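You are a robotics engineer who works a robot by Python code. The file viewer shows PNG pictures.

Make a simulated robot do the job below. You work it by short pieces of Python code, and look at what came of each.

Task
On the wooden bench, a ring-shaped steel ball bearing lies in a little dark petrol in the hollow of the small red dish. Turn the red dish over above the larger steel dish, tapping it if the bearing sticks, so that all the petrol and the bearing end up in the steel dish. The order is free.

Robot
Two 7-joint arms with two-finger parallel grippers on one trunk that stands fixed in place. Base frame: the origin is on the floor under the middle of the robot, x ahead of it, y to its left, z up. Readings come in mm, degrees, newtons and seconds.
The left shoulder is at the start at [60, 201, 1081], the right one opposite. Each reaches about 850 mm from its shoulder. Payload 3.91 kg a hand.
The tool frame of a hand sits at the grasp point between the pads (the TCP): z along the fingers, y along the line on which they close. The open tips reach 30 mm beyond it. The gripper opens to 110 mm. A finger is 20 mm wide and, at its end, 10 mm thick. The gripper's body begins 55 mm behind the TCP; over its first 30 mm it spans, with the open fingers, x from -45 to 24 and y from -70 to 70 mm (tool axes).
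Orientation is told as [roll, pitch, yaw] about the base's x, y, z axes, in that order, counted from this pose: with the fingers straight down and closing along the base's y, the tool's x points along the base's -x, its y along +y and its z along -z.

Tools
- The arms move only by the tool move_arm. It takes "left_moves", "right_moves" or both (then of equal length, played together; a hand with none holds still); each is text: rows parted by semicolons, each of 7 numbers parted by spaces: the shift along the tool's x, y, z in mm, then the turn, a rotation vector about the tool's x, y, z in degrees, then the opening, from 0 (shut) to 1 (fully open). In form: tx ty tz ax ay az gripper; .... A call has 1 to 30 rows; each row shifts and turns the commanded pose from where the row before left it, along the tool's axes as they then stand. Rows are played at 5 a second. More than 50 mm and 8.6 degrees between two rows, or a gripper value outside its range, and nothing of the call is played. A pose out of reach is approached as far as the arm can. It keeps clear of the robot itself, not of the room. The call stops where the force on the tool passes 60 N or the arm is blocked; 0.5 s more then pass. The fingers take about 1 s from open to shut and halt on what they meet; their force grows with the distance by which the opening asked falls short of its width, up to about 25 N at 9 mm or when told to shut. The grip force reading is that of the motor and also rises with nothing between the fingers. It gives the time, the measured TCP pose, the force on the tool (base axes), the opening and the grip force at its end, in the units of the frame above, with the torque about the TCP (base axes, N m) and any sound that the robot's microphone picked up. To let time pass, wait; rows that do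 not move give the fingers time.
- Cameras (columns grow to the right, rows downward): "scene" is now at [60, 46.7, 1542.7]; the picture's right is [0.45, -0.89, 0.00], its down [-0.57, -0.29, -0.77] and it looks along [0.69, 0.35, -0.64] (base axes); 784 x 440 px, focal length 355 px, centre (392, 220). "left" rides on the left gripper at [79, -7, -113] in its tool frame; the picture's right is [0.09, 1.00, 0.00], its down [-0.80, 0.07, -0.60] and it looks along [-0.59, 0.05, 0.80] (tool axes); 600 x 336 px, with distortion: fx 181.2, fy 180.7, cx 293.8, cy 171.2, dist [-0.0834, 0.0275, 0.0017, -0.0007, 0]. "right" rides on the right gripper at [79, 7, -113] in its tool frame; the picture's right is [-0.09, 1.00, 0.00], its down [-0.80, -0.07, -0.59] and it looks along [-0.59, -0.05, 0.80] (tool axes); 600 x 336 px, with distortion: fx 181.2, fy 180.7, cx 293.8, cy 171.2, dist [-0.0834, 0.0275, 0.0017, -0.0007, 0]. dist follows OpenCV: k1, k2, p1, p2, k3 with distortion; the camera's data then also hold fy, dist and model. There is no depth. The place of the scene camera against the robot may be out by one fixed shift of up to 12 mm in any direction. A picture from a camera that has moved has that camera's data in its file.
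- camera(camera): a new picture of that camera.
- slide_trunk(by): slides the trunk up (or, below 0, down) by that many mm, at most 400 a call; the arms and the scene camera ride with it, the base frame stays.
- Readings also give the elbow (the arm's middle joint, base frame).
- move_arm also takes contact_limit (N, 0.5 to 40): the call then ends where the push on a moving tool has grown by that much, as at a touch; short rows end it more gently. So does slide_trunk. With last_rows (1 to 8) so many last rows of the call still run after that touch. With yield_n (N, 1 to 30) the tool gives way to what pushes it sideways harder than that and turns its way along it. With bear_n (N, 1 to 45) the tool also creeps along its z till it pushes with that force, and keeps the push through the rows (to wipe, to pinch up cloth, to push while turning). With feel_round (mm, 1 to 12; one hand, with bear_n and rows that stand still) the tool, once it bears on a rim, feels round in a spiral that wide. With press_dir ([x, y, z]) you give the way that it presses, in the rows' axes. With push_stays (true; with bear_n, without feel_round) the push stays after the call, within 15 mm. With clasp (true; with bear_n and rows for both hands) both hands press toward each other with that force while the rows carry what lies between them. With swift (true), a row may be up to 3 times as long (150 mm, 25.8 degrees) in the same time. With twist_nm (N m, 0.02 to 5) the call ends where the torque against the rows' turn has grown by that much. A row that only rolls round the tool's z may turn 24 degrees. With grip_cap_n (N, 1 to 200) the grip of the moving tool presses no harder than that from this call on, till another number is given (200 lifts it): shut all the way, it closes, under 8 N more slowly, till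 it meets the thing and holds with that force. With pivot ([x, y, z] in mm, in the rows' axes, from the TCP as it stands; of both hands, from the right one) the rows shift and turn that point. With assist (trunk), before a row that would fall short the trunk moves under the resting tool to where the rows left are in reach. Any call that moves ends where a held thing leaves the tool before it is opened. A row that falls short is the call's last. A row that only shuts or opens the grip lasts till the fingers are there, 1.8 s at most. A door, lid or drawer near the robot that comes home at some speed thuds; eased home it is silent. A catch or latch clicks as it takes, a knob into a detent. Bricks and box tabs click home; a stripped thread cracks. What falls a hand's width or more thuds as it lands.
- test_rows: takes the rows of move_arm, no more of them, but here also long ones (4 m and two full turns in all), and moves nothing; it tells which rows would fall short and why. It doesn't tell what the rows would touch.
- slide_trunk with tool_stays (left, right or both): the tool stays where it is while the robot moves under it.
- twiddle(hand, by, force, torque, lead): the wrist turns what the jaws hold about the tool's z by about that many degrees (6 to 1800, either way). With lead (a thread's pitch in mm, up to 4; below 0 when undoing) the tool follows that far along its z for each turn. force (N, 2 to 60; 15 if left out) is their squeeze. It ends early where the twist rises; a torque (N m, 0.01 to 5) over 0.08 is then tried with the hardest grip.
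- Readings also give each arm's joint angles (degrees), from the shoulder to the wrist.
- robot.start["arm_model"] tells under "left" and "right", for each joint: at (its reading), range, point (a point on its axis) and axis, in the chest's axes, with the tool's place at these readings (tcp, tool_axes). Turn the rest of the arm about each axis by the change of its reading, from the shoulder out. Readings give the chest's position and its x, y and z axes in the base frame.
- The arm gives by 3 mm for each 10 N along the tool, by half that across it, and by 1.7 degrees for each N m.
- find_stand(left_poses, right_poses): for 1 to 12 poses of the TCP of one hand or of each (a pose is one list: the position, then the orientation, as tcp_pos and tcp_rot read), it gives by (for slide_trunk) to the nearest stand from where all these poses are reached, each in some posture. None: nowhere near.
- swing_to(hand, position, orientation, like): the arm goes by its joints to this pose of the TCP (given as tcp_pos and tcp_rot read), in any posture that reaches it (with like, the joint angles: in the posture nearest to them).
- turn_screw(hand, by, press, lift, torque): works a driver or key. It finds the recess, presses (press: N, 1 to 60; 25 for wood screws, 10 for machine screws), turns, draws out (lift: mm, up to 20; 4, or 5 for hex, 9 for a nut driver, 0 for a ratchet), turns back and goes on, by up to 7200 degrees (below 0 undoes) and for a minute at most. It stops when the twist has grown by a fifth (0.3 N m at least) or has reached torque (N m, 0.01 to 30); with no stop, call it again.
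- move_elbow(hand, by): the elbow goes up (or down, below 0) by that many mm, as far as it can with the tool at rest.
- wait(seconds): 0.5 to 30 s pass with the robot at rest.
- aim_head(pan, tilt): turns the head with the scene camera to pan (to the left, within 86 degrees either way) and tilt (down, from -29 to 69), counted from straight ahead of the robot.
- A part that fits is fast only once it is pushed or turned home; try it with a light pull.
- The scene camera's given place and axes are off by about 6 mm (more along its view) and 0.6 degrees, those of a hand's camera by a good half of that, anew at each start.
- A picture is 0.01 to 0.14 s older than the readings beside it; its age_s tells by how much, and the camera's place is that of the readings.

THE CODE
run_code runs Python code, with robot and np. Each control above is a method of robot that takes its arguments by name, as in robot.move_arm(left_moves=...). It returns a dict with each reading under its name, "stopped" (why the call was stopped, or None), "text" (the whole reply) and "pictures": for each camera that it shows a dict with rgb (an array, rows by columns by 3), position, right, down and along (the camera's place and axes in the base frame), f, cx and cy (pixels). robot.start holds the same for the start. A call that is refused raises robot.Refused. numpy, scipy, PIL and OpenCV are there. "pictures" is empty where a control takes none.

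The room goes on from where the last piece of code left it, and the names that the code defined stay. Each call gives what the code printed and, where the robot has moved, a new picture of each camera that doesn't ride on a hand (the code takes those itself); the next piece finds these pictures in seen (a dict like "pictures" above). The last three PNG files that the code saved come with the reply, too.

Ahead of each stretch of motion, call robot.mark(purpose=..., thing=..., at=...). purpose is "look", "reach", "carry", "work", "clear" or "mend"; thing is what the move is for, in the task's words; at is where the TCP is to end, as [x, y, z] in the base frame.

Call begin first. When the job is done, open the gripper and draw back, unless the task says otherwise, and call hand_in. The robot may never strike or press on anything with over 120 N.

Request:
begin()

```text
The code runs in /workdir/runs/start0.
time_s: 0.0
left_tcp_pos: [309.2, 430.1, 1252.9]
left_tcp_rot: [-0.1, 0.1, -0.1]
left_wrist_force: [0.1, -0.7, 0.2]
left_wrist_torque: [-0.04, -0.01, -0.01]
left_gripper_width: 110.1
left_grasp_force: 0.1
left_joint angles: [18.1, -6.1, -0.5, 78.2, -19.4, 100.6, -23.4]
left_elbow: [27.4, 303.9, 1400.3]
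right_tcp_pos: [370.6, 73.2, 1245.0]
right_tcp_rot: [0.0, 0.1, 0.1]
right_wrist_force: [0.7, -1.7, 0.3]
right_wrist_torque: [0.01, 0.0, -0.02]
right_gripper_width: 109.9
right_grasp_force: 0.1
right_joint angles: [-48.8, 32.7, 4.1, 63.1, -14.4, 100.2, 52.1]
right_elbow: [182.0, -167.2, 1391.9]
trunk travel left (down, up): [-525.0, 65.0]
chest position: [1.6, 2.0, 1080.6]
chest axes: [[1.0, 0.0, -0.0012], [0.0, 1.0, -0.0011], [0.0012, 0.0011, 1.0]]
head pan, tilt: [27.0, 39.6]
at 0 s; pictures: scene
```

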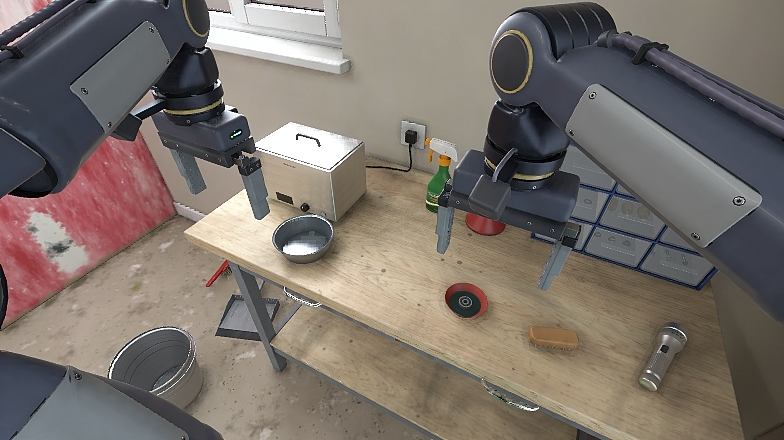

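```python
from PIL import Image
import cv2, json
print(robot.start.keys())
print({k:v for k,v in robot.start.items() if k not in('pictures','text')})
s=robot.start['pictures']['scene']
print({k:v for k,v in s.items() if k!='rgb'})
def save(p,name,box=None,sc=1):
    im=Image.fromarray(p['rgb'])
    if box: im=im.crop(box)
    im=im.resize((int(im.width*sc),int(im.height*sc)),Image.LANCZOS)
    im.save(name)
save(s,'s.png',(240,170,560,360),4)
L0=robot.camera(camera='left')['pictures']['left']
R0=robot.camera(camera='right')['pictures']['right']
print({k:v for k,v in L0.items() if k!='rgb'})
print({k:v for k,v in R0.items() if k!='rgb'})
save(L0,'l.png',None,2);save(R0,'r.png',None,2)
```

```text
dict_keys(['stopped', 'text', 'time_s', 'left_tcp_pos', 'left_tcp_rot', 'left_wrist_force', 'left_wrist_torque', 'left_gripper_width', 'left_grasp_force', 'left_joint angles', 'left_elbow', 'right_tcp_pos', 'right_tcp_rot', 'right_wrist_force', 'right_wrist_torque', 'right_gripper_width', 'right_grasp_force', 'right_joint angles', 'right_elbow', 'trunk travel left (down, up)', 'chest position', 'chest axes', 'head pan, tilt', 'pictures', 'arm_model'])
{'stopped': None, 'time_s': 0.0, 'left_tcp_pos': [309.2, 430.1, 1252.9], 'left_tcp_rot': [-0.1, 0.1, -0.1], 'left_wrist_force': [0.1, -0.7, 0.2], 'left_wrist_torque': [-0.04, -0.01, -0.01], 'left_gripper_width': 110.1, 'left_grasp_force': 0.1, 'left_joint angles': [18.1, -6.1, -0.5, 78.2, -19.4, 100.6, -23.4], 'left_elbow': [27.4, 303.9, 1400.3], 'right_tcp_pos': [370.6, 73.2, 1245.0], 'right_tcp_rot': [0.0, 0.1, 0.1], 'right_wrist_force': [0.7, -1.7, 0.3], 'right_wrist_torque': [0.01, 0.0, -0.02], 'right_gripper_width': 109.9, 'right_grasp_force': 0.1, 'right_joint angles': [-48.8, 32.7, 4.1, 63.1, -14.4, 100.2, 52.1], 'right_elbow':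 [182.0, -167.2, 1391.9], 'trunk travel left (down, up)': [-525.0, 65.0], 'chest position': [1.6, 2.0, 1080.6], 'chest axes': [[1.0, 0.0, -0.0012], [0.0, 1.0, -0.0011], [0.0012, 0.0011, 1.0]], 'head pan, tilt': [27.0, 39.6], 'arm_model': {'left': {'at': [18.06, -6.06, -0.53, 78.18, -19.37, 100.61, -23.41], 'range': [[-129.0, 129.0], [-84.0, 118.0], [-147.0, 147.0], [2.0, 152.0], [-164.0, 164.0], [-115.0, 115.0], [-172.0, 172.0]], 'point': [[58.9, 145.2, -150.7], [58.8, 200.3, 0.5], [48.5, 231.6, 96.4], [24.5, 304.8, 320.1], [114.5, 343.8, 338.6], [305.8, 426.6, 378.0], [305.9, 426.6, 308.0]], 'axis': [[-0.0011, 0.3419, 0.9398], [-0.3096, 0.8934, -0.3254], [0.1014, -0.3093, -0.9456], [-0.3184, 0.8904, -0.3254], [-0.9018, -0.3903, -0.1857], [-0.3973, 0.9177, 0.0006], [-0.0012, -0.0011, 1.0]], 'slides': [False, False, False, False, False, False, False], 'tcp': [306.1, 426.8, 173.0], 'tool_axes': [[-1.0, 0.0, -0.0012], [0.0, 1.0, 0.0011], [0.0012, 0.0011, -1.0]]}, 'right': {'at': [-48.84, 32.67, 4.11, 63.15, -14.44, 100.18, 52.06], 'range': [[-129.0, 129.0], [-84.0, 118.0], [-147.0, 147.0], [2.0, 152.0], [-164.0, 164.0], [-115.0, 115.0], [-172.0, 172.0]], 'point': [[58.9, -147.2, -151.1], [58.8, -202.6, 0.1], [94.7, -193.2, 94.4], [178.5, -171.4, 314.6], [238.9, -94.0, 332.4], [367.3, 70.6, 370.3], [367.4, 70.7, 300.3]], 'axis': [[0.0011, 0.3439, -0.939], [-0.7531, 0.6181, 0.2255], [0.3542, 0.0921, 0.9306], [-0.7909, 0.5606, 0.2456], [0.6053, 0.7758, 0.1783], [-0.7885, 0.6151, 0.0001], [0.0008, 0.0013, -1.0]], 'slides': [False, False, False, False, False, False, False], 'tcp': [367.5, 70.9, 165.3], 'tool_axes': [[-1.0, 0.0004, -0.0008], [0.0004, 1.0, 0.0013], [0.0008, 0.0013, -1.0]]}}}
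{'position': array([  60. ,   46.7, 1542.7]), 'right': array([ 4.546e-01, -8.907e-01,  4.000e-04]), 'down': array([-0.5692, -0.2909, -0.769 ]), 'along': array([ 0.6851,  0.3493, -0.6392]), 'f': 355.3, 'cx': 392.0, 'cy': 220.0, 'age_s': 0.045}
{'position': array([ 230. ,  423.3, 1365.2]), 'right': array([-0.0881,  0.9961, -0.0026]), 'down': array([0.8016, 0.0724, 0.5934]), 'along': array([ 0.5912,  0.0502, -0.8049]), 'f': 181.2, 'cx': 293.8, 'cy': 171.2, 'fy': 180.7, 'dist': array([-0.0834,  0.0275,  0.0017, -0.0007,  0.    ]), 'model': 'radial', 'age_s': 0.04}
{'position': array([ 291.8,   81. , 1357.7]), 'right': array([ 8.740e-02,  9.962e-01, -2.000e-04]), 'down': array([ 0.8016, -0.0703,  0.5937]), 'along': array([ 0.5914, -0.052 , -0.8047]), 'f': 181.2, 'cx': 293.8, 'cy': 171.2, 'fy': 180.7, 'dist': array([-0.0834,  0.0275,  0.0017, -0.0007,  0.    ]), 'model': 'radial', 'age_s': 0.042}
at 0 s; pictures: s.png, l.png, r.png
```

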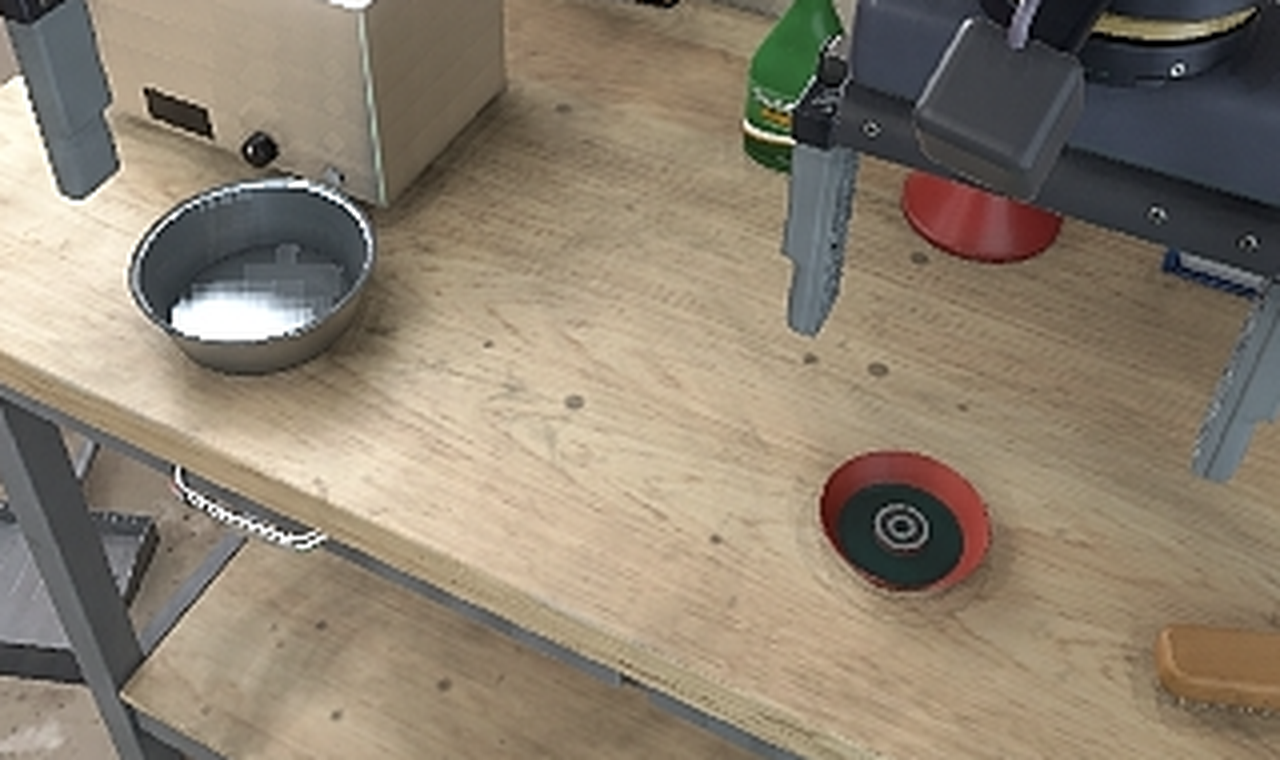

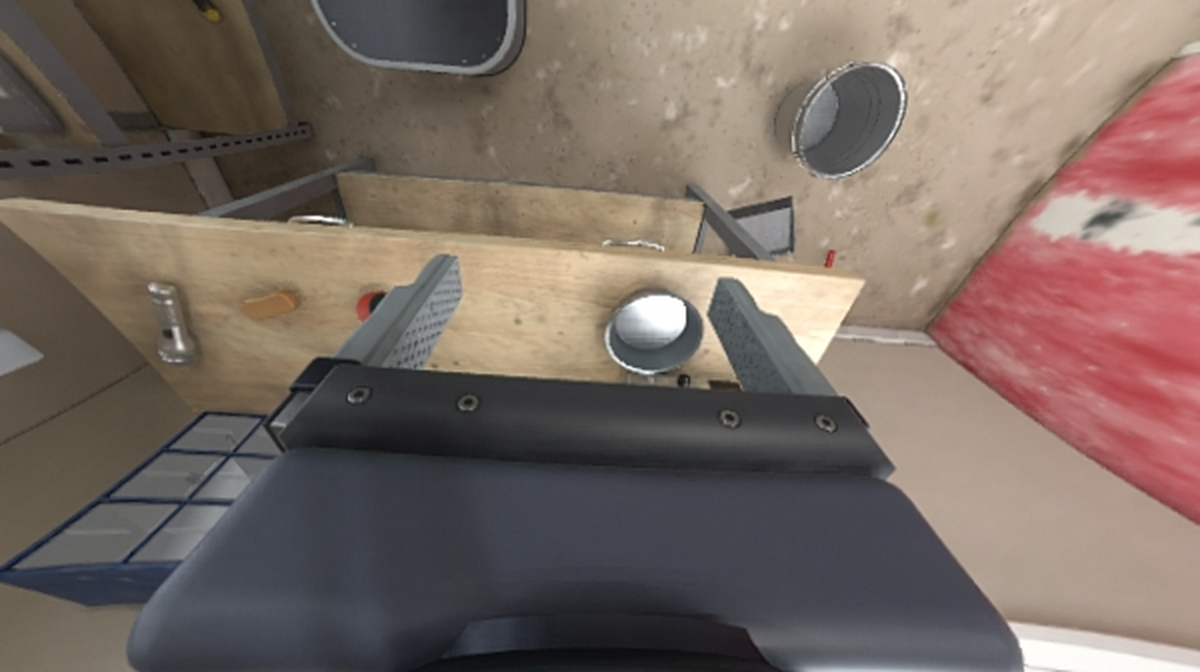

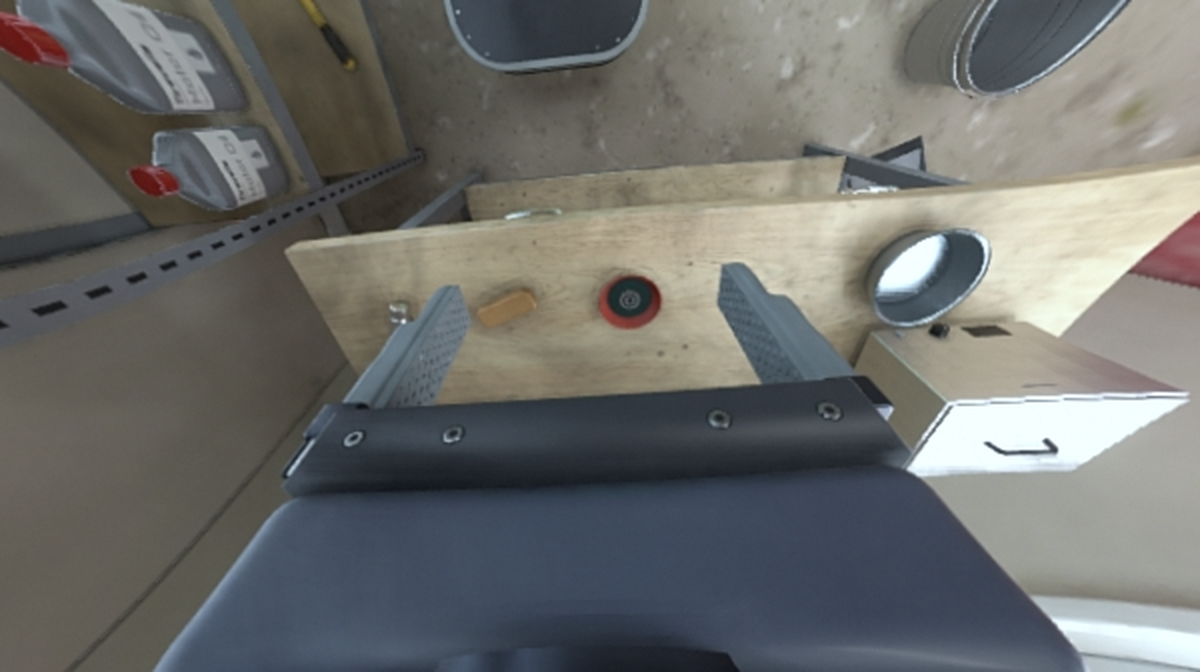

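```python
def ray(p,u,v):
    if 'dist' in p:
        K=np.array([[p['f'],0,p['cx']],[0,p['fy'],p['cy']],[0,0,1.]])
        x,y=cv2.undistortPointsIter(np.array([[[u,v]]],float),K,np.array(p['dist'],float),None,None,(3,100,1e-9))[0,0]
    else:
        x=(u-p['cx'])/p['f'];y=(v-p['cy'])/p['f']
    d=np.array(p['along'])+x*np.array(p['right'])+y*np.array(p['down'])
    return np.array(p['position'],float),d/np.linalg.norm(d)
def proj(p,P):
    P=np.atleast_2d(P)-p['position']
    z=P@p['along'];x=P@p['right']/z;y=P@p['down']/z
    if 'dist' in p:
        k1,k2,p1,p2,k3=p['dist'];r2=x*x+y*y
        k=1+k1*r2+k2*r2**2
        x,y=x*k+2*p1*x*y+p2*(r2+2*x*x),y*k+p1*(r2+2*y*y)+2*p2*x*y
        return np.c_[p['cx']+p['f']*x,p['cy']+p['fy']*y]
    return np.c_[p['cx']+p['f']*x,p['cy']+p['f']*y]
def tri(obs):
    A=np.zeros((3,3));b=np.zeros(3);rs=[]
    for p,u,v in obs:
        o,d=ray(p,u,v);M=np.eye(3)-np.outer(d,d);A+=M;b+=M@o;rs.append((o,M))
    X=np.linalg.solve(A,b)
    return X,[np.linalg.norm(M@(X-o)) for o,M in rs]
def onz(p,u,v,z):
    o,d=ray(p,u,v);return o+d*(z-o[2])/d[2]
def crop(p,name,box,sc):
    x0,y0,x1,y1=box
    im=Image.fromarray(p['rgb']).crop(box).resize(((x1-x0)*sc,(y1-y0)*sc),Image.BICUBIC)
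    im.save(name)
S0=s
crop(S0,'a.png',(436,270,500,330),14)
crop(R0,'b.png',(285,125,345,175),16)
crop(S0,'c.png',(262,205,346,270),12)
print(tri([(S0,465.5,301.7),(R0,315,149.5)]))
```

```text
(array([514.81445238, 114.4820911 , 970.47085657]), [np.float64(1.0688659252006696), np.float64(1.0688659252007493)])
at 0 s; pictures: a.png, b.png, c.png
```

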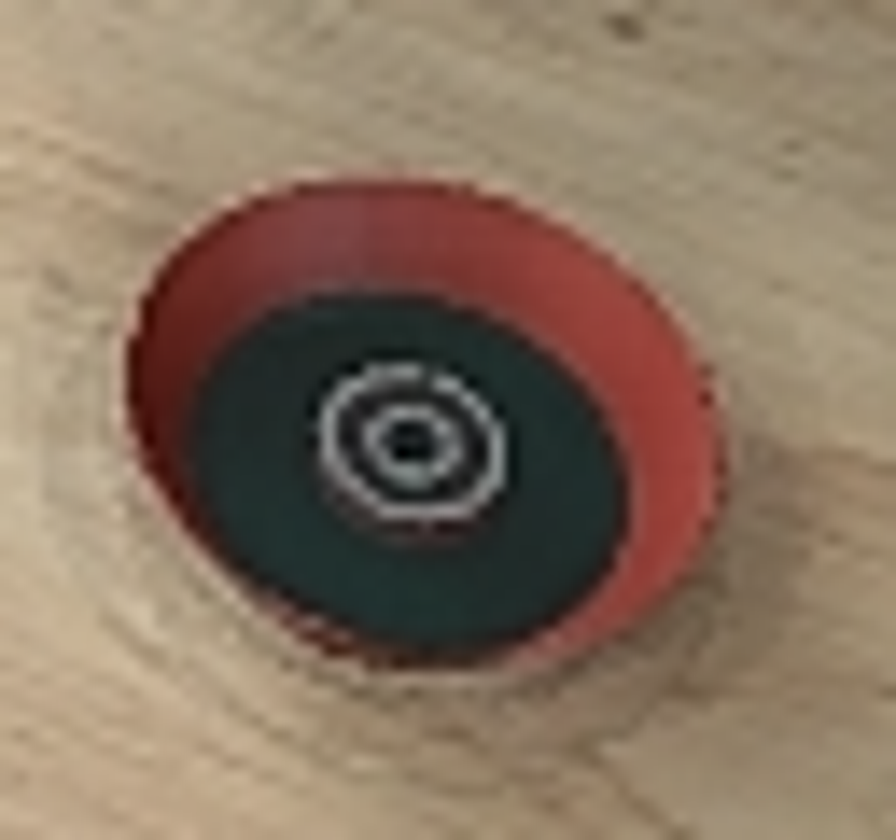

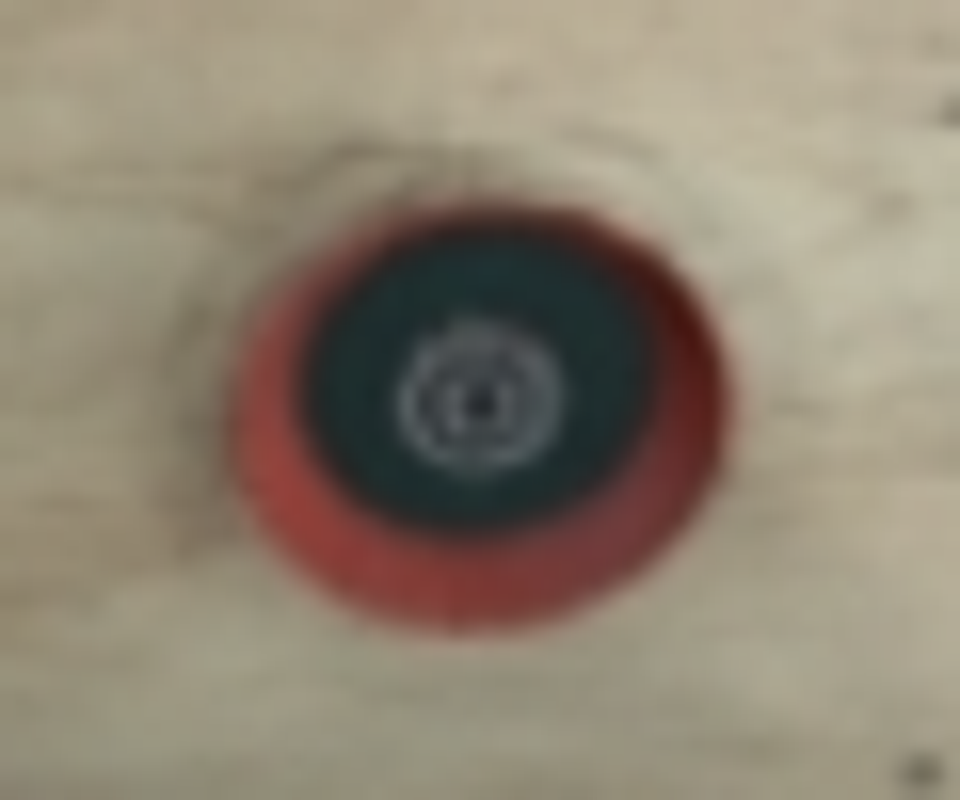

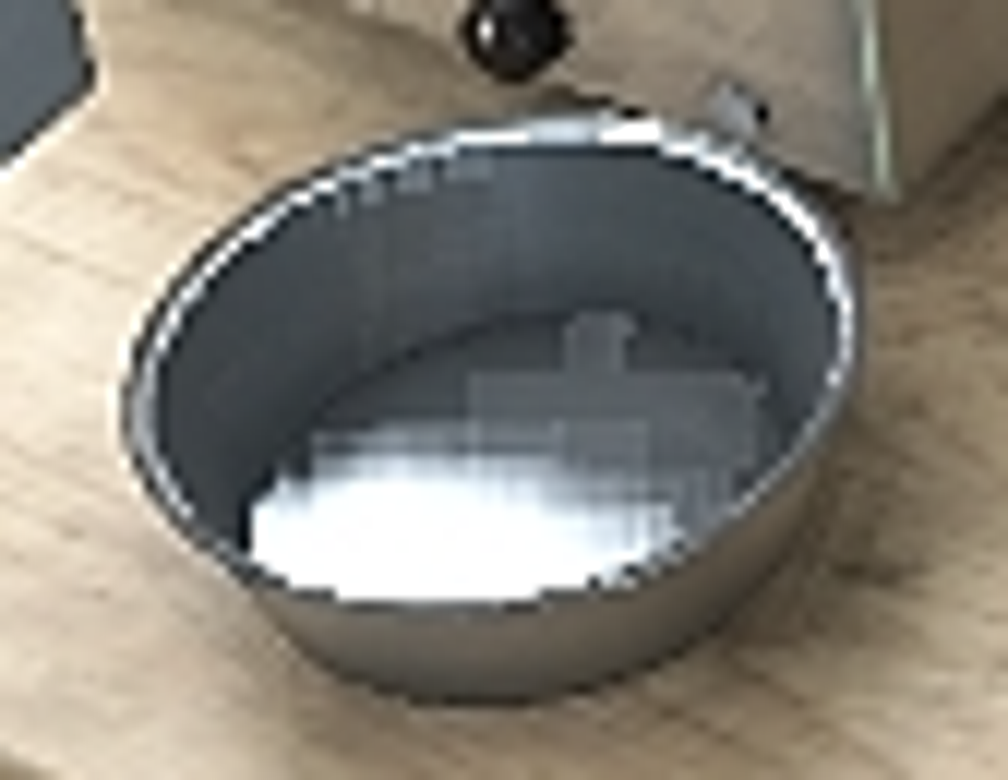

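```python
crop(L0,'a.png',(295,135,360,195),14)
crop(R0,'b.png',(425,105,505,170),12)
crop(L0,'c.png',(60,120,220,200),7)
```

```text
at 0 s; pictures: a.png, b.png, c.png
```

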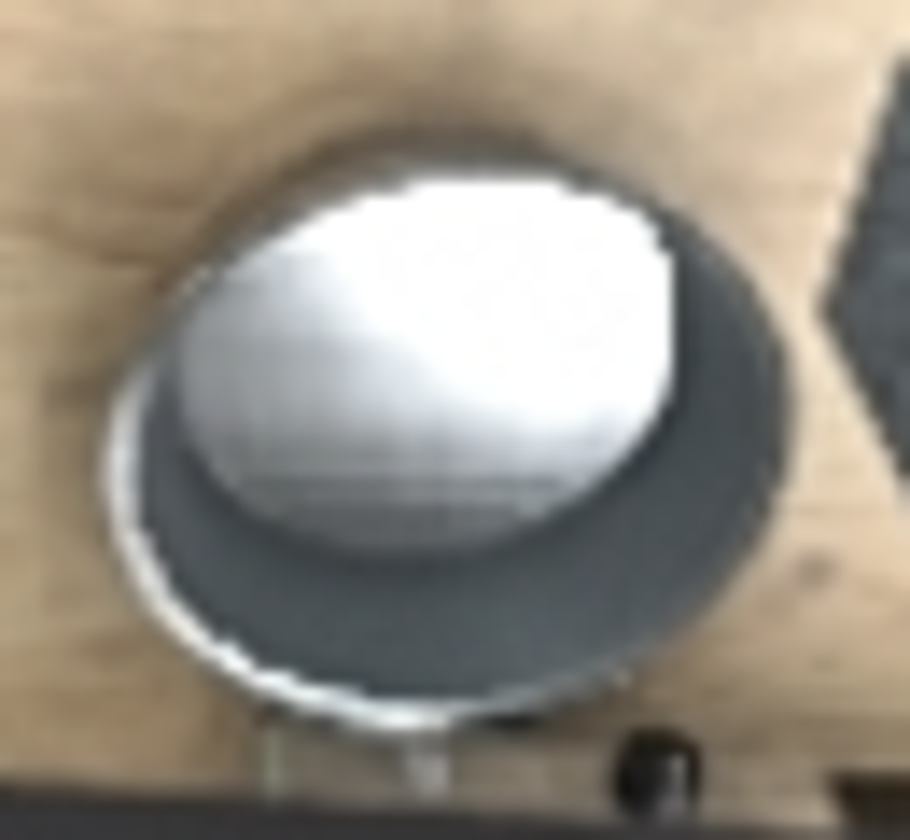

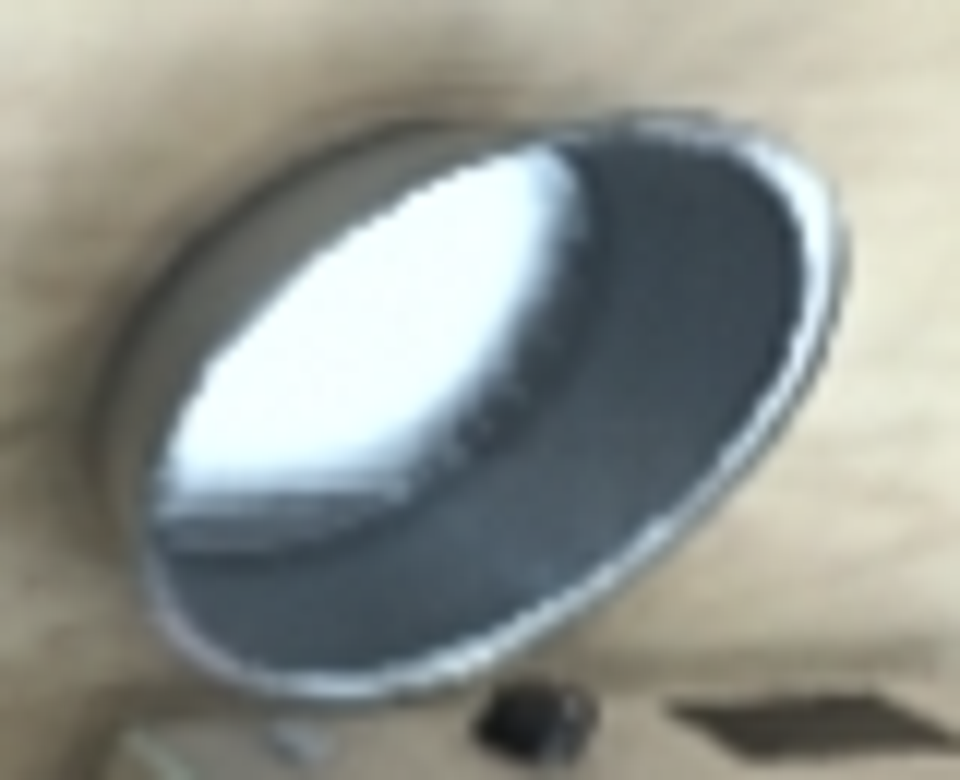

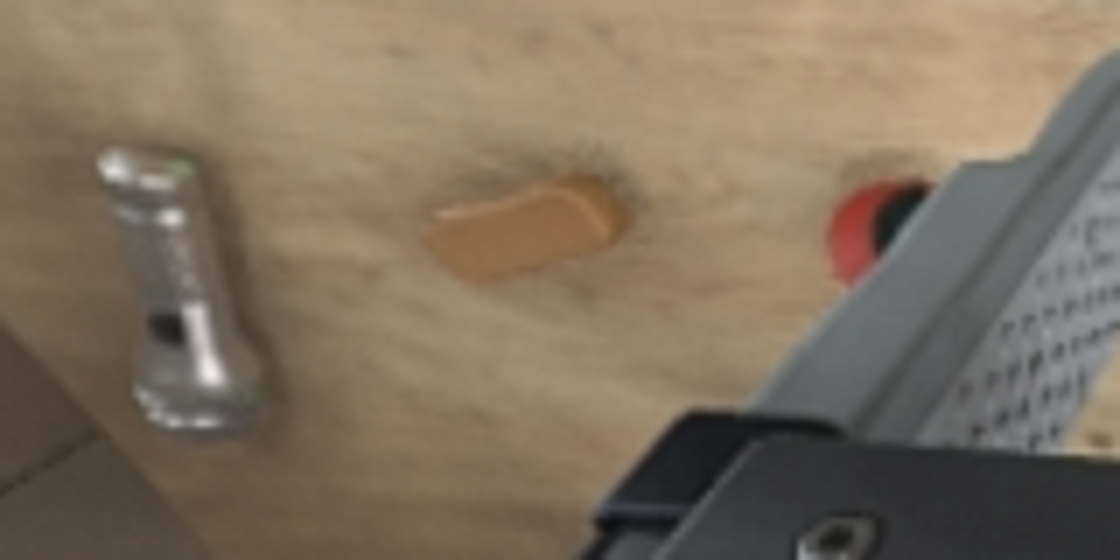

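```python
from scipy.optimize import least_squares
def cp(pts,x0,y0,sc): return [(x0+x/sc,y0+y/sc) for x,y in pts]
def fitcirc(sets,x0,fixz=None):
    def res(q):
        z=q[2] if fixz is None else fixz
        r=[]
        for p,pts in sets:
            for u,v in pts:
                X=onz(p,u,v,z); r.append(np.hypot(X[0]-q[0],X[1]-q[1])-q[3])
        return r
    o=least_squares(res,x0)
    return o.x.round(1),np.std(o.fun).round(2)
stS=cp([(125,410),(170,290),(300,185),(450,128),(600,110),(740,150),(840,240),(862,330),(820,430),(700,545),(560,605),(420,615),(260,585),(160,505)],262,205,12)
stL=cp([(103,470),(130,370),(210,270),(330,190),(480,155),(620,180),(740,270),(793,400),(770,530),(680,640),(550,705),(400,730),(260,700),(150,610)],295,135,14)
stR=cp([(140,540),(170,420),(280,280),(420,175),(560,120),(680,110),(790,150),(845,250),(820,370),(730,490),(600,605),(460,680),(330,705),(210,675),(160,620)],425,105,12)
print('steel rim',fitcirc([(S0,stS),(L0,stL),(R0,stR)],[500,500,1000,70]))
print('steel rim LR',fitcirc([(L0,stL),(R0,stR)],[500,500,1000,70]))
print('steel rim SR',fitcirc([(S0,stS),(R0,stR)],[500,500,1000,70]))
rS=cp([(123,380),(150,285),(230,210),(370,172),(510,195),(630,265),(705,365),(730,470),(700,570),(620,645),(470,678),(330,650),(220,575),(150,480)],436,270,14)
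rR=cp([(228,430),(255,320),(340,240),(480,200),(600,220),(690,290),(735,400),(710,500),(620,590),(480,640),(350,610),(260,530)],285,125,16)
rL=cp([(828,240),(840,205),(880,183),(845,280)],60,120,7)
print('red rim',fitcirc([(S0,rS),(R0,rR),(L0,rL)],[500,110,980,40]))
for z in(940,950,960,970,980,990):
    print(z,fitcirc([(S0,rS)],[500,110,980,40],z),fitcirc([(R0,rR)],[500,110,980,40],z))
# bench corners
print('corner left',tri([(S0,185,232),(L0,432.5,139.5)]))
print('knob',tri([(S0,305,207.5),(L0,342,190.5),(R0,469.5,165)]))
print('knot',tri([(S0,383.5,270.5),(L0,259,160.5)]))
print('knot2',tri([(S0,459.5,262.5),(R0,330,176.5)]),tri([(S0,442.5,259.7),(R0,342.5,173.3)]))
```

```text
steel rim (array([549.7, 549.4, 924.3,  77.4]), np.float64(12.48))
steel rim LR (array([552.4, 555.1, 905.9,  78.2]), np.float64(3.76))
steel rim SR (array([562.9, 557.9, 915.6,  79.6]), np.float64(12.11))
red rim (array([526.3, 115.9, 961.1,  42.6]), np.float64(7.29))
940 (array([545.2, 119.3, 979. ,  45.5]), np.float64(0.77)) (array([539.5, 115.8, 979.1,  42.1]), np.float64(0.52))
950 (array([ 537.1,  118.1, -125.6,   44.7]), np.float64(0.75)) (array([533.6, 115. , 930.1,  41.1]), np.float64(0.5))
960 (array([529.1, 116.9, 980. ,  44. ]), np.float64(0.74)) (array([527.6, 114.1, 980. ,  40.1]), np.float64(0.49))
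970 (array([521. , 115.7, 980. ,  43.2]), np.float64(0.73)) (array([521.7, 113.3, 980. ,  39.1]), np.float64(0.48))
980 (array([513. , 114.5, 980. ,  42.5]), np.float64(0.72)) (array([515.8, 112.5, 980. ,  38.1]), np.float64(0.47))
990 (array([ 504.9,  113.3, -126.4,   41.7]), np.float64(0.7)) (array([509.8, 111.6, 979.7,  37. ]), np.float64(0.46))
corner left (array([386.90527454, 760.86895949, 991.65939845]), [np.float64(6.119484136702455), np.float64(6.119484136702328)])
knob (array([653.93475315, 629.38640028, 904.230548  ]), [np.float64(19.271378539661608), np.float64(13.330706238975244), np.float64(8.062936462166677)])
knot (array([567.2845655 , 336.01784033, 882.53396798]), [np.float64(12.74070774872963), np.float64(12.740707748729674)])
knot2 (array([ 564.73870981,  147.41951792, 1017.97016217]), [np.float64(3.51206211442102), np.float64(3.512062114421098)]) (array([580.07364388, 185.95002777, 991.22196005]), [np.float64(5.248742272009287), np.float64(5.248742272009343)])
at 0 s; pictures: none, as the robot has not moved
```

```python
def rect(p,z,xr=(380,800),yr=(-350,900),sc=1.0):
    xs=np.arange(xr[1],xr[0],-1/sc);ys=np.arange(yr[1],yr[0],-1/sc)
    Y,X=np.meshgrid(ys,xs)
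    uv=proj(p,np.c_[X.ravel(),Y.ravel(),np.full(X.size,z)])-0.5
    return cv2.remap(p['rgb'],uv[:,0].reshape(X.shape).astype('f4'),uv[:,1].reshape(X.shape).astype('f4'),cv2.INTER_CUBIC)
Image.fromarray(np.vstack([rect(p,870) for p in (S0,L0,R0)])).save('a.png')
crop(S0,'b.png',(150,130,290,250),8)
crop(S0,'c.png',(420,180,600,310),7)
```

```text
at 0 s; pictures: a.png, b.png, c.png
```

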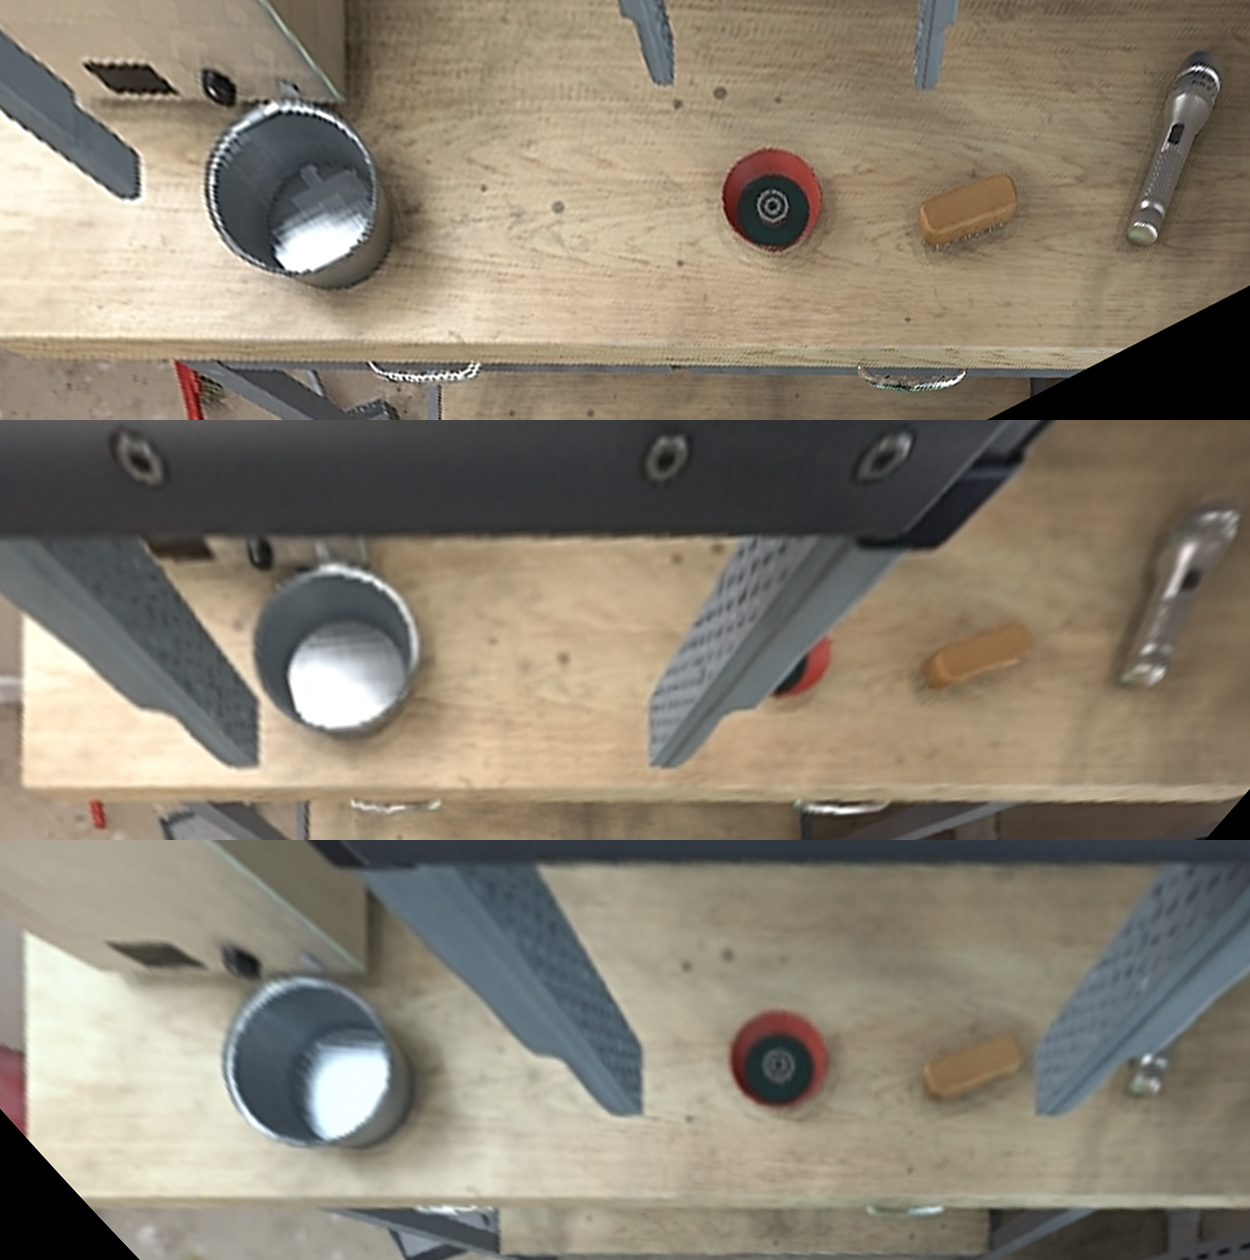

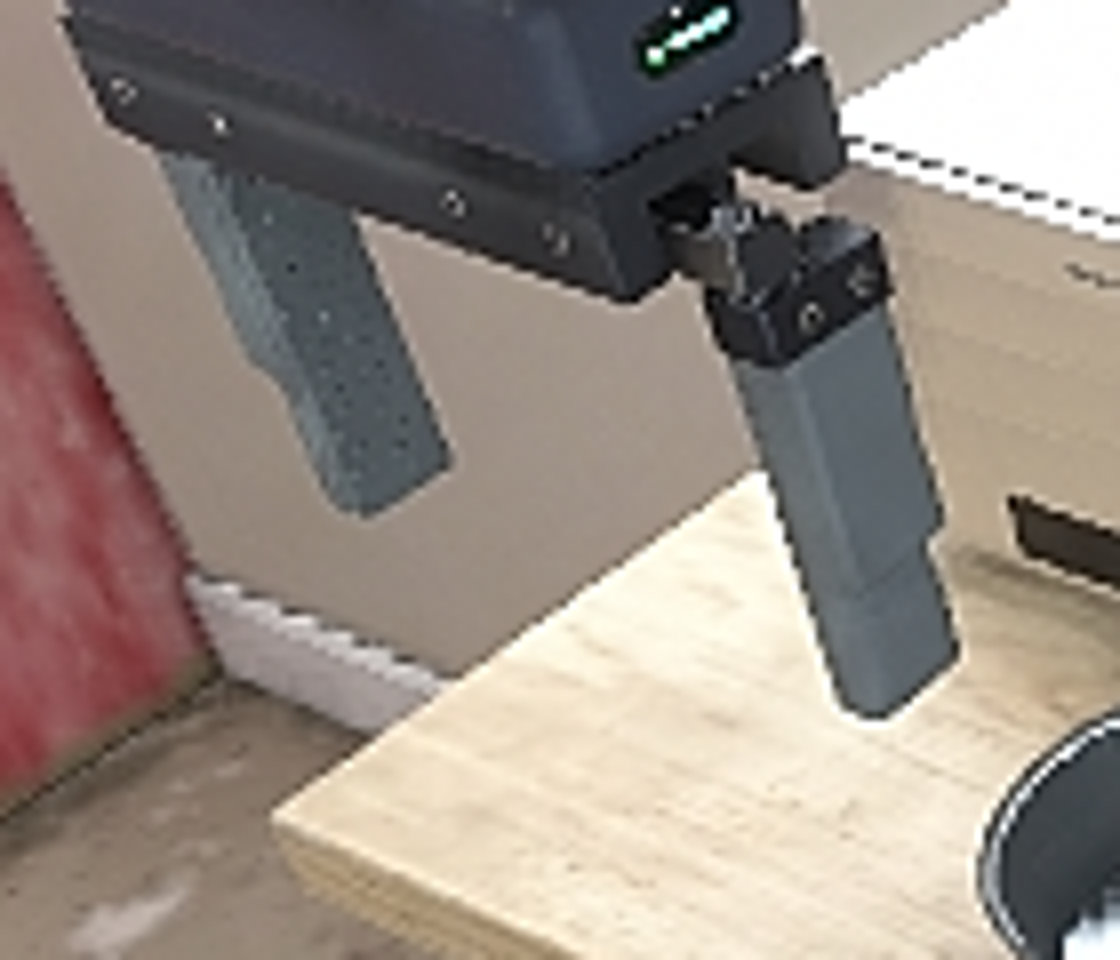

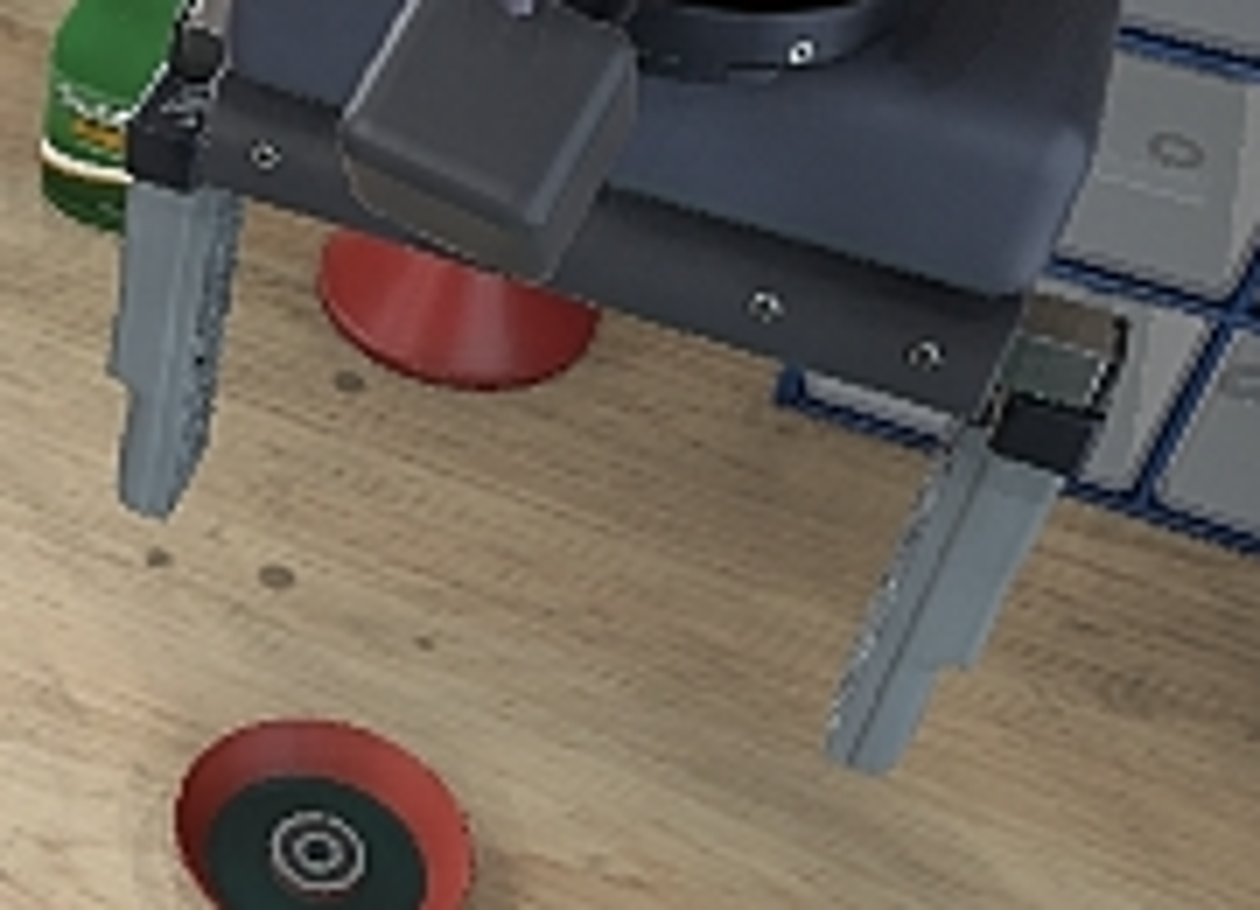

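```python
from scipy.spatial.transform import Rotation as Rot
def rp(p,c,r,z=870): return tuple(proj(p,[800-r,900-c,z])[0])
def adj(p,q):
    R=Rot.from_rotvec(np.radians(q[3:6])).as_matrix()
    o=dict(p);o['position']=np.array(p['position'])+q[:3]
    for k in('right','down','along'):o[k]=R@np.array(p[k])
    return o
cams=[S0,L0,R0]
pl=[ {0:rp(S0,558,207),1:rp(L0,564,238)},{0:rp(S0,484,188),1:rp(L0,492,220)},
 {0:rp(S0,720,93),1:rp(L0,718,129),2:rp(R0,728,116)},{0:rp(S0,678,104),1:rp(L0,677,138),2:rp(R0,686,127)},
 {0:rp(S0,680,263),2:rp(R0,689,279)},{0:rp(S0,907,319),2:rp(R0,911,330)},{0:rp(S0,779,100),2:rp(R0,783,121)},
 {0:(184.2,232.5),1:rp(L0,22,367)}]
free=[{0:(305,207.5),1:(342,190.5),2:(469.5,165)},{0:(465.5,301.6),2:(315,150)}]
# finger tips (front-bottom edge middle) in the scene picture
tips=[([370.6-10,73.2+60,1215],(420+143/7,180+518/7)),([370.6-10,73.2-60,1215],(420+865/7,180+773/7)),
      ([309.2-10,430.1-60,1222.9],(150+858/8,130+718/8)),([309.2-10,430.1+60,1222.9],(150+348/8,130+514/8))]
for P,uv in tips: print(proj(S0,P),uv)
def res(q):
    cs=[adj(c,q[6*i:6*i+6]) for i,c in enumerate(cams)]
    r=list(q[0:3]/8)+list(q[3:6]/0.5)+list(q[6:9]/2.5)+list(q[9:12]/0.3)+list(q[12:15]/2.5)+list(q[15:18]/0.3)
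    zb=q[18];k=27
    for o in pl:
        P=[q[k],q[k+1],zb];k+=2
        for i,uv in o.items(): r+=list((proj(cs[i],P)[0]-uv)/0.6)
    for o in free:
        P=q[k:k+3];k+=3
        for i,uv in o.items(): r+=list((proj(cs[i],P)[0]-uv)/0.6)
    for P,uv in tips: r+=list((proj(cs[0],P)[0]-uv)/2)
    for c,sets in((q[19:23],[(0,stS),(1,stL),(2,stR)]),(q[23:27],[(0,rS),(1,rL),(2,rR)])):
        for i,pts in sets:
            for u,v in pts:
                X=onz(cs[i],u,v,c[2]);r.append((np.hypot(X[0]-c[0],X[1]-c[1])-c[3])/2)
    return np.array(r)
q0=np.r_[np.zeros(18),865,550,550,910,78,570,120,890,48]
for o in pl:
    i=list(o)[0];q0=np.r_[q0,onz(cams[i],*o[i],865)[:2]]
q0=np.r_[q0,650,630,900,570,120,880]
o=least_squares(res,q0);q=o.x
np.set_printoptions(precision=2,suppress=True,linewidth=160)
sd=np.sqrt(np.diag(np.linalg.inv(o.jac.T@o.jac)))
print(q[:18].reshape(3,6));print('bench',q[18],sd[18],'steel',q[19:23],sd[19:23],'red',q[23:27],sd[23:27],'free',q[-6:],'rms',np.sqrt(np.mean(o.fun**2)))
print(o.fun)
CS=[adj(c,q[6*i:6*i+6]) for i,c in enumerate(cams)];qcal=q.copy()
```

```text
[[439.42113229 264.43981696]] (440.42857142857144, 254.0)
[[538.41310597 299.77636073]] (543.5714285714286, 290.42857142857144)
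[[259.52359527 231.58836446]] (257.25, 219.75)
[[197.54966927 206.95295263]] (193.5, 194.25)
[[  3.57   1.95 -11.74  -0.63   0.89   0.28]
 [  1.75  -0.46   1.44   0.02  -0.25  -0.02]
 [ -0.54   0.6   -0.66   0.06   0.3   -0.  ]]
bench 859.4544220070793 5.88771884885434 steel [553.   554.91 906.24  78.  ] [4.02 4.22 5.13 0.82] red [572.44 121.82 877.02  48.27] [4.52 2.   6.03 0.7 ] free [655.19 632.3  891.04 567.82 122.12 874.63] rms 0.4551942969222198
[ 0.45  0.24 -1.47 -1.26  1.77  0.56  0.7  -0.18  0.58  0.07 -0.84 -0.07 -0.22  0.24 -0.27  0.2   0.99 -0.01  0.1   0.08  0.15  0.01 -0.16 -0.35 -0.32 -0.25
  0.13  0.19  0.09  0.07  0.18  0.06 -0.22 -0.24 -0.12 -0.43 -0.23  0.25 -0.07  0.01 -0.07  0.04  0.42  0.17  0.73 -0.05 -0.25 -0.15 -0.42 -0.05  0.14 -0.01
  0.13 -0.09  0.21  0.55  0.11  0.15  0.29  0.33 -0.07 -0.02 -0.1   0.02  0.35 -0.1  -0.6  -0.21  0.1  -0.07  0.46  0.13 -0.22 -0.36 -0.77 -0.21  1.17  0.1
 -0.46 -0.43 -1.02 -0.04  0.75 -0.08 -0.01 -0.54 -0.12 -0.37 -0.64  0.25  0.95  0.6  -0.36 -0.58 -0.06  0.21 -0.33  0.23  0.3  -0.31 -0.42  0.28  0.19  0.78
  0.75  0.3  -0.36 -0.39 -0.02 -0.61  0.46  1.43  0.9  -0.21 -0.72 -0.12 -0.02  0.07  0.35  0.34  0.11 -0.32 -0.23 -0.03  0.36  0.44  0.46 -0.21 -0.47  0.61
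  0.37 -0.16 -0.75 -0.22  0.34  0.09 -0.28 -0.25 -0.38  0.23  0.25 -0.17  0.43 -0.3  -0.52]
at 0 s; pictures: none, as the robot has not moved
```

```python
pS=cp([(186,440),(215,360),(290,305),(380,290),(480,310),(570,370),(625,460),(628,550),(570,625),(460,655)],436,270,14)
pR=cp([(297,380),(325,300),(400,240),(490,220),(590,250),(650,330),(652,410),(600,495),(480,542),(370,505),(315,440)],285,125,16)
for c,rim,pet in((CS[0],rS,pS),(CS[2],rR,pR)):
    a,_=fitcirc([(c,rim)],[570,120,0,48],882)
    print('rim',a)
    for z in(870,865,860,855): print(z,fitcirc([(c,pet)],[570,120,0,48],z))
bS=cp([(255,600),(330,675),(480,705),(600,680),(720,615),(800,510)],262,205,12)
bi=cp([(300,410),(400,350),(520,312),(650,315),(750,360)],262,205,12)
print([np.hypot(*(onz(CS[0],u,v,859.4)[:2]-[553,555])).round(1) for u,v in bS])
print([np.hypot(*(onz(CS[0],u,v,861)[:2]-[553,555])).round(1) for u,v in bi])
for nm,(c,r) in dict(edge1=(200,338),edge2=(900,348),box=(343,101),brushL=(920,215)).items():
    print(nm,onz(CS[0],*rp(S0,c,r),859.4))
print('box top',[tri([(CS[0],*a),(CS[2],*b)]) for a,b in (((331,170.5),(475,201)),)])
print(robot.start['arm_model']['left'])
```

```text
rim [568.6 121.2   0.   48. ]
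870 (array([566.4, 121.5,  -0. ,  35.3]), np.float64(0.28))
865 (array([570.2, 122.1,   0. ,  35.6]), np.float64(0.28))
860 (array([574. , 122.6,   0. ,  35.9]), np.float64(0.29))
855 (array([577.8, 123.2,  -2.2,  36.2]), np.float64(0.29))
rim [569.6 121.5  -4.5  47.6]
870 (array([567.1, 122.7,  -1.1,  34.6]), np.float64(0.75))
865 (array([569.9, 123.1, -17.7,  34.9]), np.float64(0.75))
860 (array([572.7, 123.5,  -0. ,  35.3]), np.float64(0.76))
855 (array([  575.6,   123.9, -1753.2,    35.6]), np.float64(0.77))
[np.float64(62.0), np.float64(61.2), np.float64(59.6), np.float64(57.6), np.float64(57.3), np.float64(59.4)]
[np.float64(63.9), np.float64(61.8), np.float64(62.5), np.float64(62.3), np.float64(61.4)]
edge1 [443.76 682.82 859.4 ]
edge2 [441.68  -3.13 859.4 ]
box [674.59 542.4  859.4 ]
brushL [572.09 -22.11 859.4 ]
box top [(array([ 654.46,  522.16, 1047.85]), [np.float64(2.4038414937530446), np.float64(2.4038414937526906)])]
{'at': [18.06, -6.06, -0.53, 78.18, -19.37, 100.61, -23.41], 'range': [[-129.0, 129.0], [-84.0, 118.0], [-147.0, 147.0], [2.0, 152.0], [-164.0, 164.0], [-115.0, 115.0], [-172.0, 172.0]], 'point': [[58.9, 145.2, -150.7], [58.8, 200.3, 0.5], [48.5, 231.6, 96.4], [24.5, 304.8, 320.1], [114.5, 343.8, 338.6], [305.8, 426.6, 378.0], [305.9, 426.6, 308.0]], 'axis': [[-0.0011, 0.3419, 0.9398], [-0.3096, 0.8934, -0.3254], [0.1014, -0.3093, -0.9456], [-0.3184, 0.8904, -0.3254], [-0.9018, -0.3903, -0.1857], [-0.3973, 0.9177, 0.0006], [-0.0012, -0.0011, 1.0]], 'slides': [False, False, False, False, False, False, False], 'tcp': [306.1, 426.8, 173.0], 'tool_axes': [[-1.0, 0.0, -0.0012], [0.0, 1.0, 0.0011], [0.0012, 0.0011, -1.0]]}
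at 0 s; pictures: none, as the robot has not moved
```

```python
AM=robot.start['arm_model']['left']
CH=np.array(robot.start['chest position']);CA=np.array(robot.start['chest axes']).T
R00=np.diag([-1.,1,-1])
def rpy2R(r): return Rot.from_euler('xyz',r,degrees=True).as_matrix()@R00
def R2rpy(R): return Rot.from_matrix(R@R00.T).as_euler('xyz',degrees=True)
def fk(qj,dz=0,AM=AM):
    R=np.eye(3);t=np.zeros(3);pts=[]
    for i in range(7):
        p=np.array(AM['point'][i]);a=np.array(AM['axis'][i]);a=a/np.linalg.norm(a)
        pts.append(R@p+t)
        Ri=Rot.from_rotvec(a*np.radians(qj[i]-AM['at'][i])).as_matrix()
        t=t+R@(p-Ri@p);R=R@Ri
    P=R@np.array(AM['tcp'])+t;Rt=R@np.array(AM['tool_axes']).T
    off=CH+[0,0,dz]
    return CA@P+off,CA@Rt,[CA@p+off for p in pts]
RG=np.array(AM['range'])
def ik(P,R,q0,dz=0,w=0.02):
    def f(qj):
        p,r,_=fk(qj,dz)
        return np.r_[p-P,3*np.degrees(Rot.from_matrix(r@R.T).as_rotvec()),w*(qj-q0)]
    o=least_squares(f,np.clip(q0,RG[:,0]+2.1,RG[:,1]-2.1),bounds=(RG[:,0]+2,RG[:,1]-2))
    return o.x,np.linalg.norm(o.fun[:6])
def graspR(yaw,a):
    d=np.array([np.cos(np.radians(yaw)),np.sin(np.radians(yaw)),0]);up=np.array([0,0,1.]);a=np.radians(a)
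    z=np.cos(a)*d-np.sin(a)*up;x=np.sin(a)*d+np.cos(a)*up
    return np.c_[x,np.cross(z,x),z]
qs=np.array(AM['at']);print(fk(qs)[0])
RED=np.array([569.5,121.5,882]);ST=np.array([553,555,906.])
rng=np.random.default_rng(0)
for yaw in(-40,-20,0):
    Rg=graspR(yaw,25);Pg=RED-18*Rg[:,2]
    print('yaw',yaw,R2rpy(Rg))
    for k in range(10):
        q0=rng.uniform(RG[:,0],RG[:,1])*0.8 if k else qs
        qj,e=ik(Pg,Rg,q0)
        if e<1: print(qj.round(0),fk(qj)[2][3].round(0))
```

```text
[ 307.91  428.99 1252.76]
yaw -40 [ -0.  65. 140.]
[  9.  51.  -5. 110. 123.  44.   3.] [ 319.  315. 1266.]
[-16.  59. -37. 110. 128.  63.  21.] [ 339.  186. 1272.]
[  60.   80.   65.  110. -141.   18. -138.] [ 227.  493. 1038.]
[ 43.  60.  38. 110. -41. -19. 143.] [ 274.  447. 1174.]
[  56.   73.   58.  110. -162.   14. -110.] [ 241.  488. 1081.]
[  -1.   52.  -17.  110.  -56.  -51. -170.] [ 328.  269. 1276.]
[  -1.   52.  -17.  110.  -56.  -51. -170.] [ 328.  269. 1276.]
[  -4.   53.  -21.  110.  -55.  -53. -168.] [ 331.  255. 1277.]
[ -30.   74.  -59.  110.  -44.  -79. -144.] [ 340.   80. 1226.]
yaw -20 [  0.  65. 160.]
[ -5.  53. -11. 118. 162.  53.  -9.] [ 330.  248. 1279.]
[ -4.  53. -10. 118. 162.  53.  -9.] [ 330.  253. 1278.]
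[ 52.  79.  59. 118.   8. -46.  85.] [ 264.  471. 1050.]
[ -6.  53. -12. 118. 162.  53.  -8.] [ 331.  244. 1280.]
[ 23.  55.  21. 118. -10. -47. 140.] [ 317.  370. 1224.]
[ -5.  53. -11. 118. 162.  53.  -9.] [ 330.  251. 1278.]
[ -41.   75.  -55.  118.  -19.  -67. -143.] [ 308.   32. 1235.]
yaw 0 [  0.  65. 180.]
[ -64.  101.  -70.  118.   -2.  -48. -107.] [ 206. -100. 1125.]
[ 53. 114.  79. 118.  -2. -78.  61.] [246. 388. 869.]
[ 33.  73.  47. 118.  12. -73. 111.] [ 332.  401. 1111.]
[ 17.  62.  28. 118.  15. -69. 131.] [ 346.  340. 1198.]
at 0 s; pictures: none, as the robot has not moved
```

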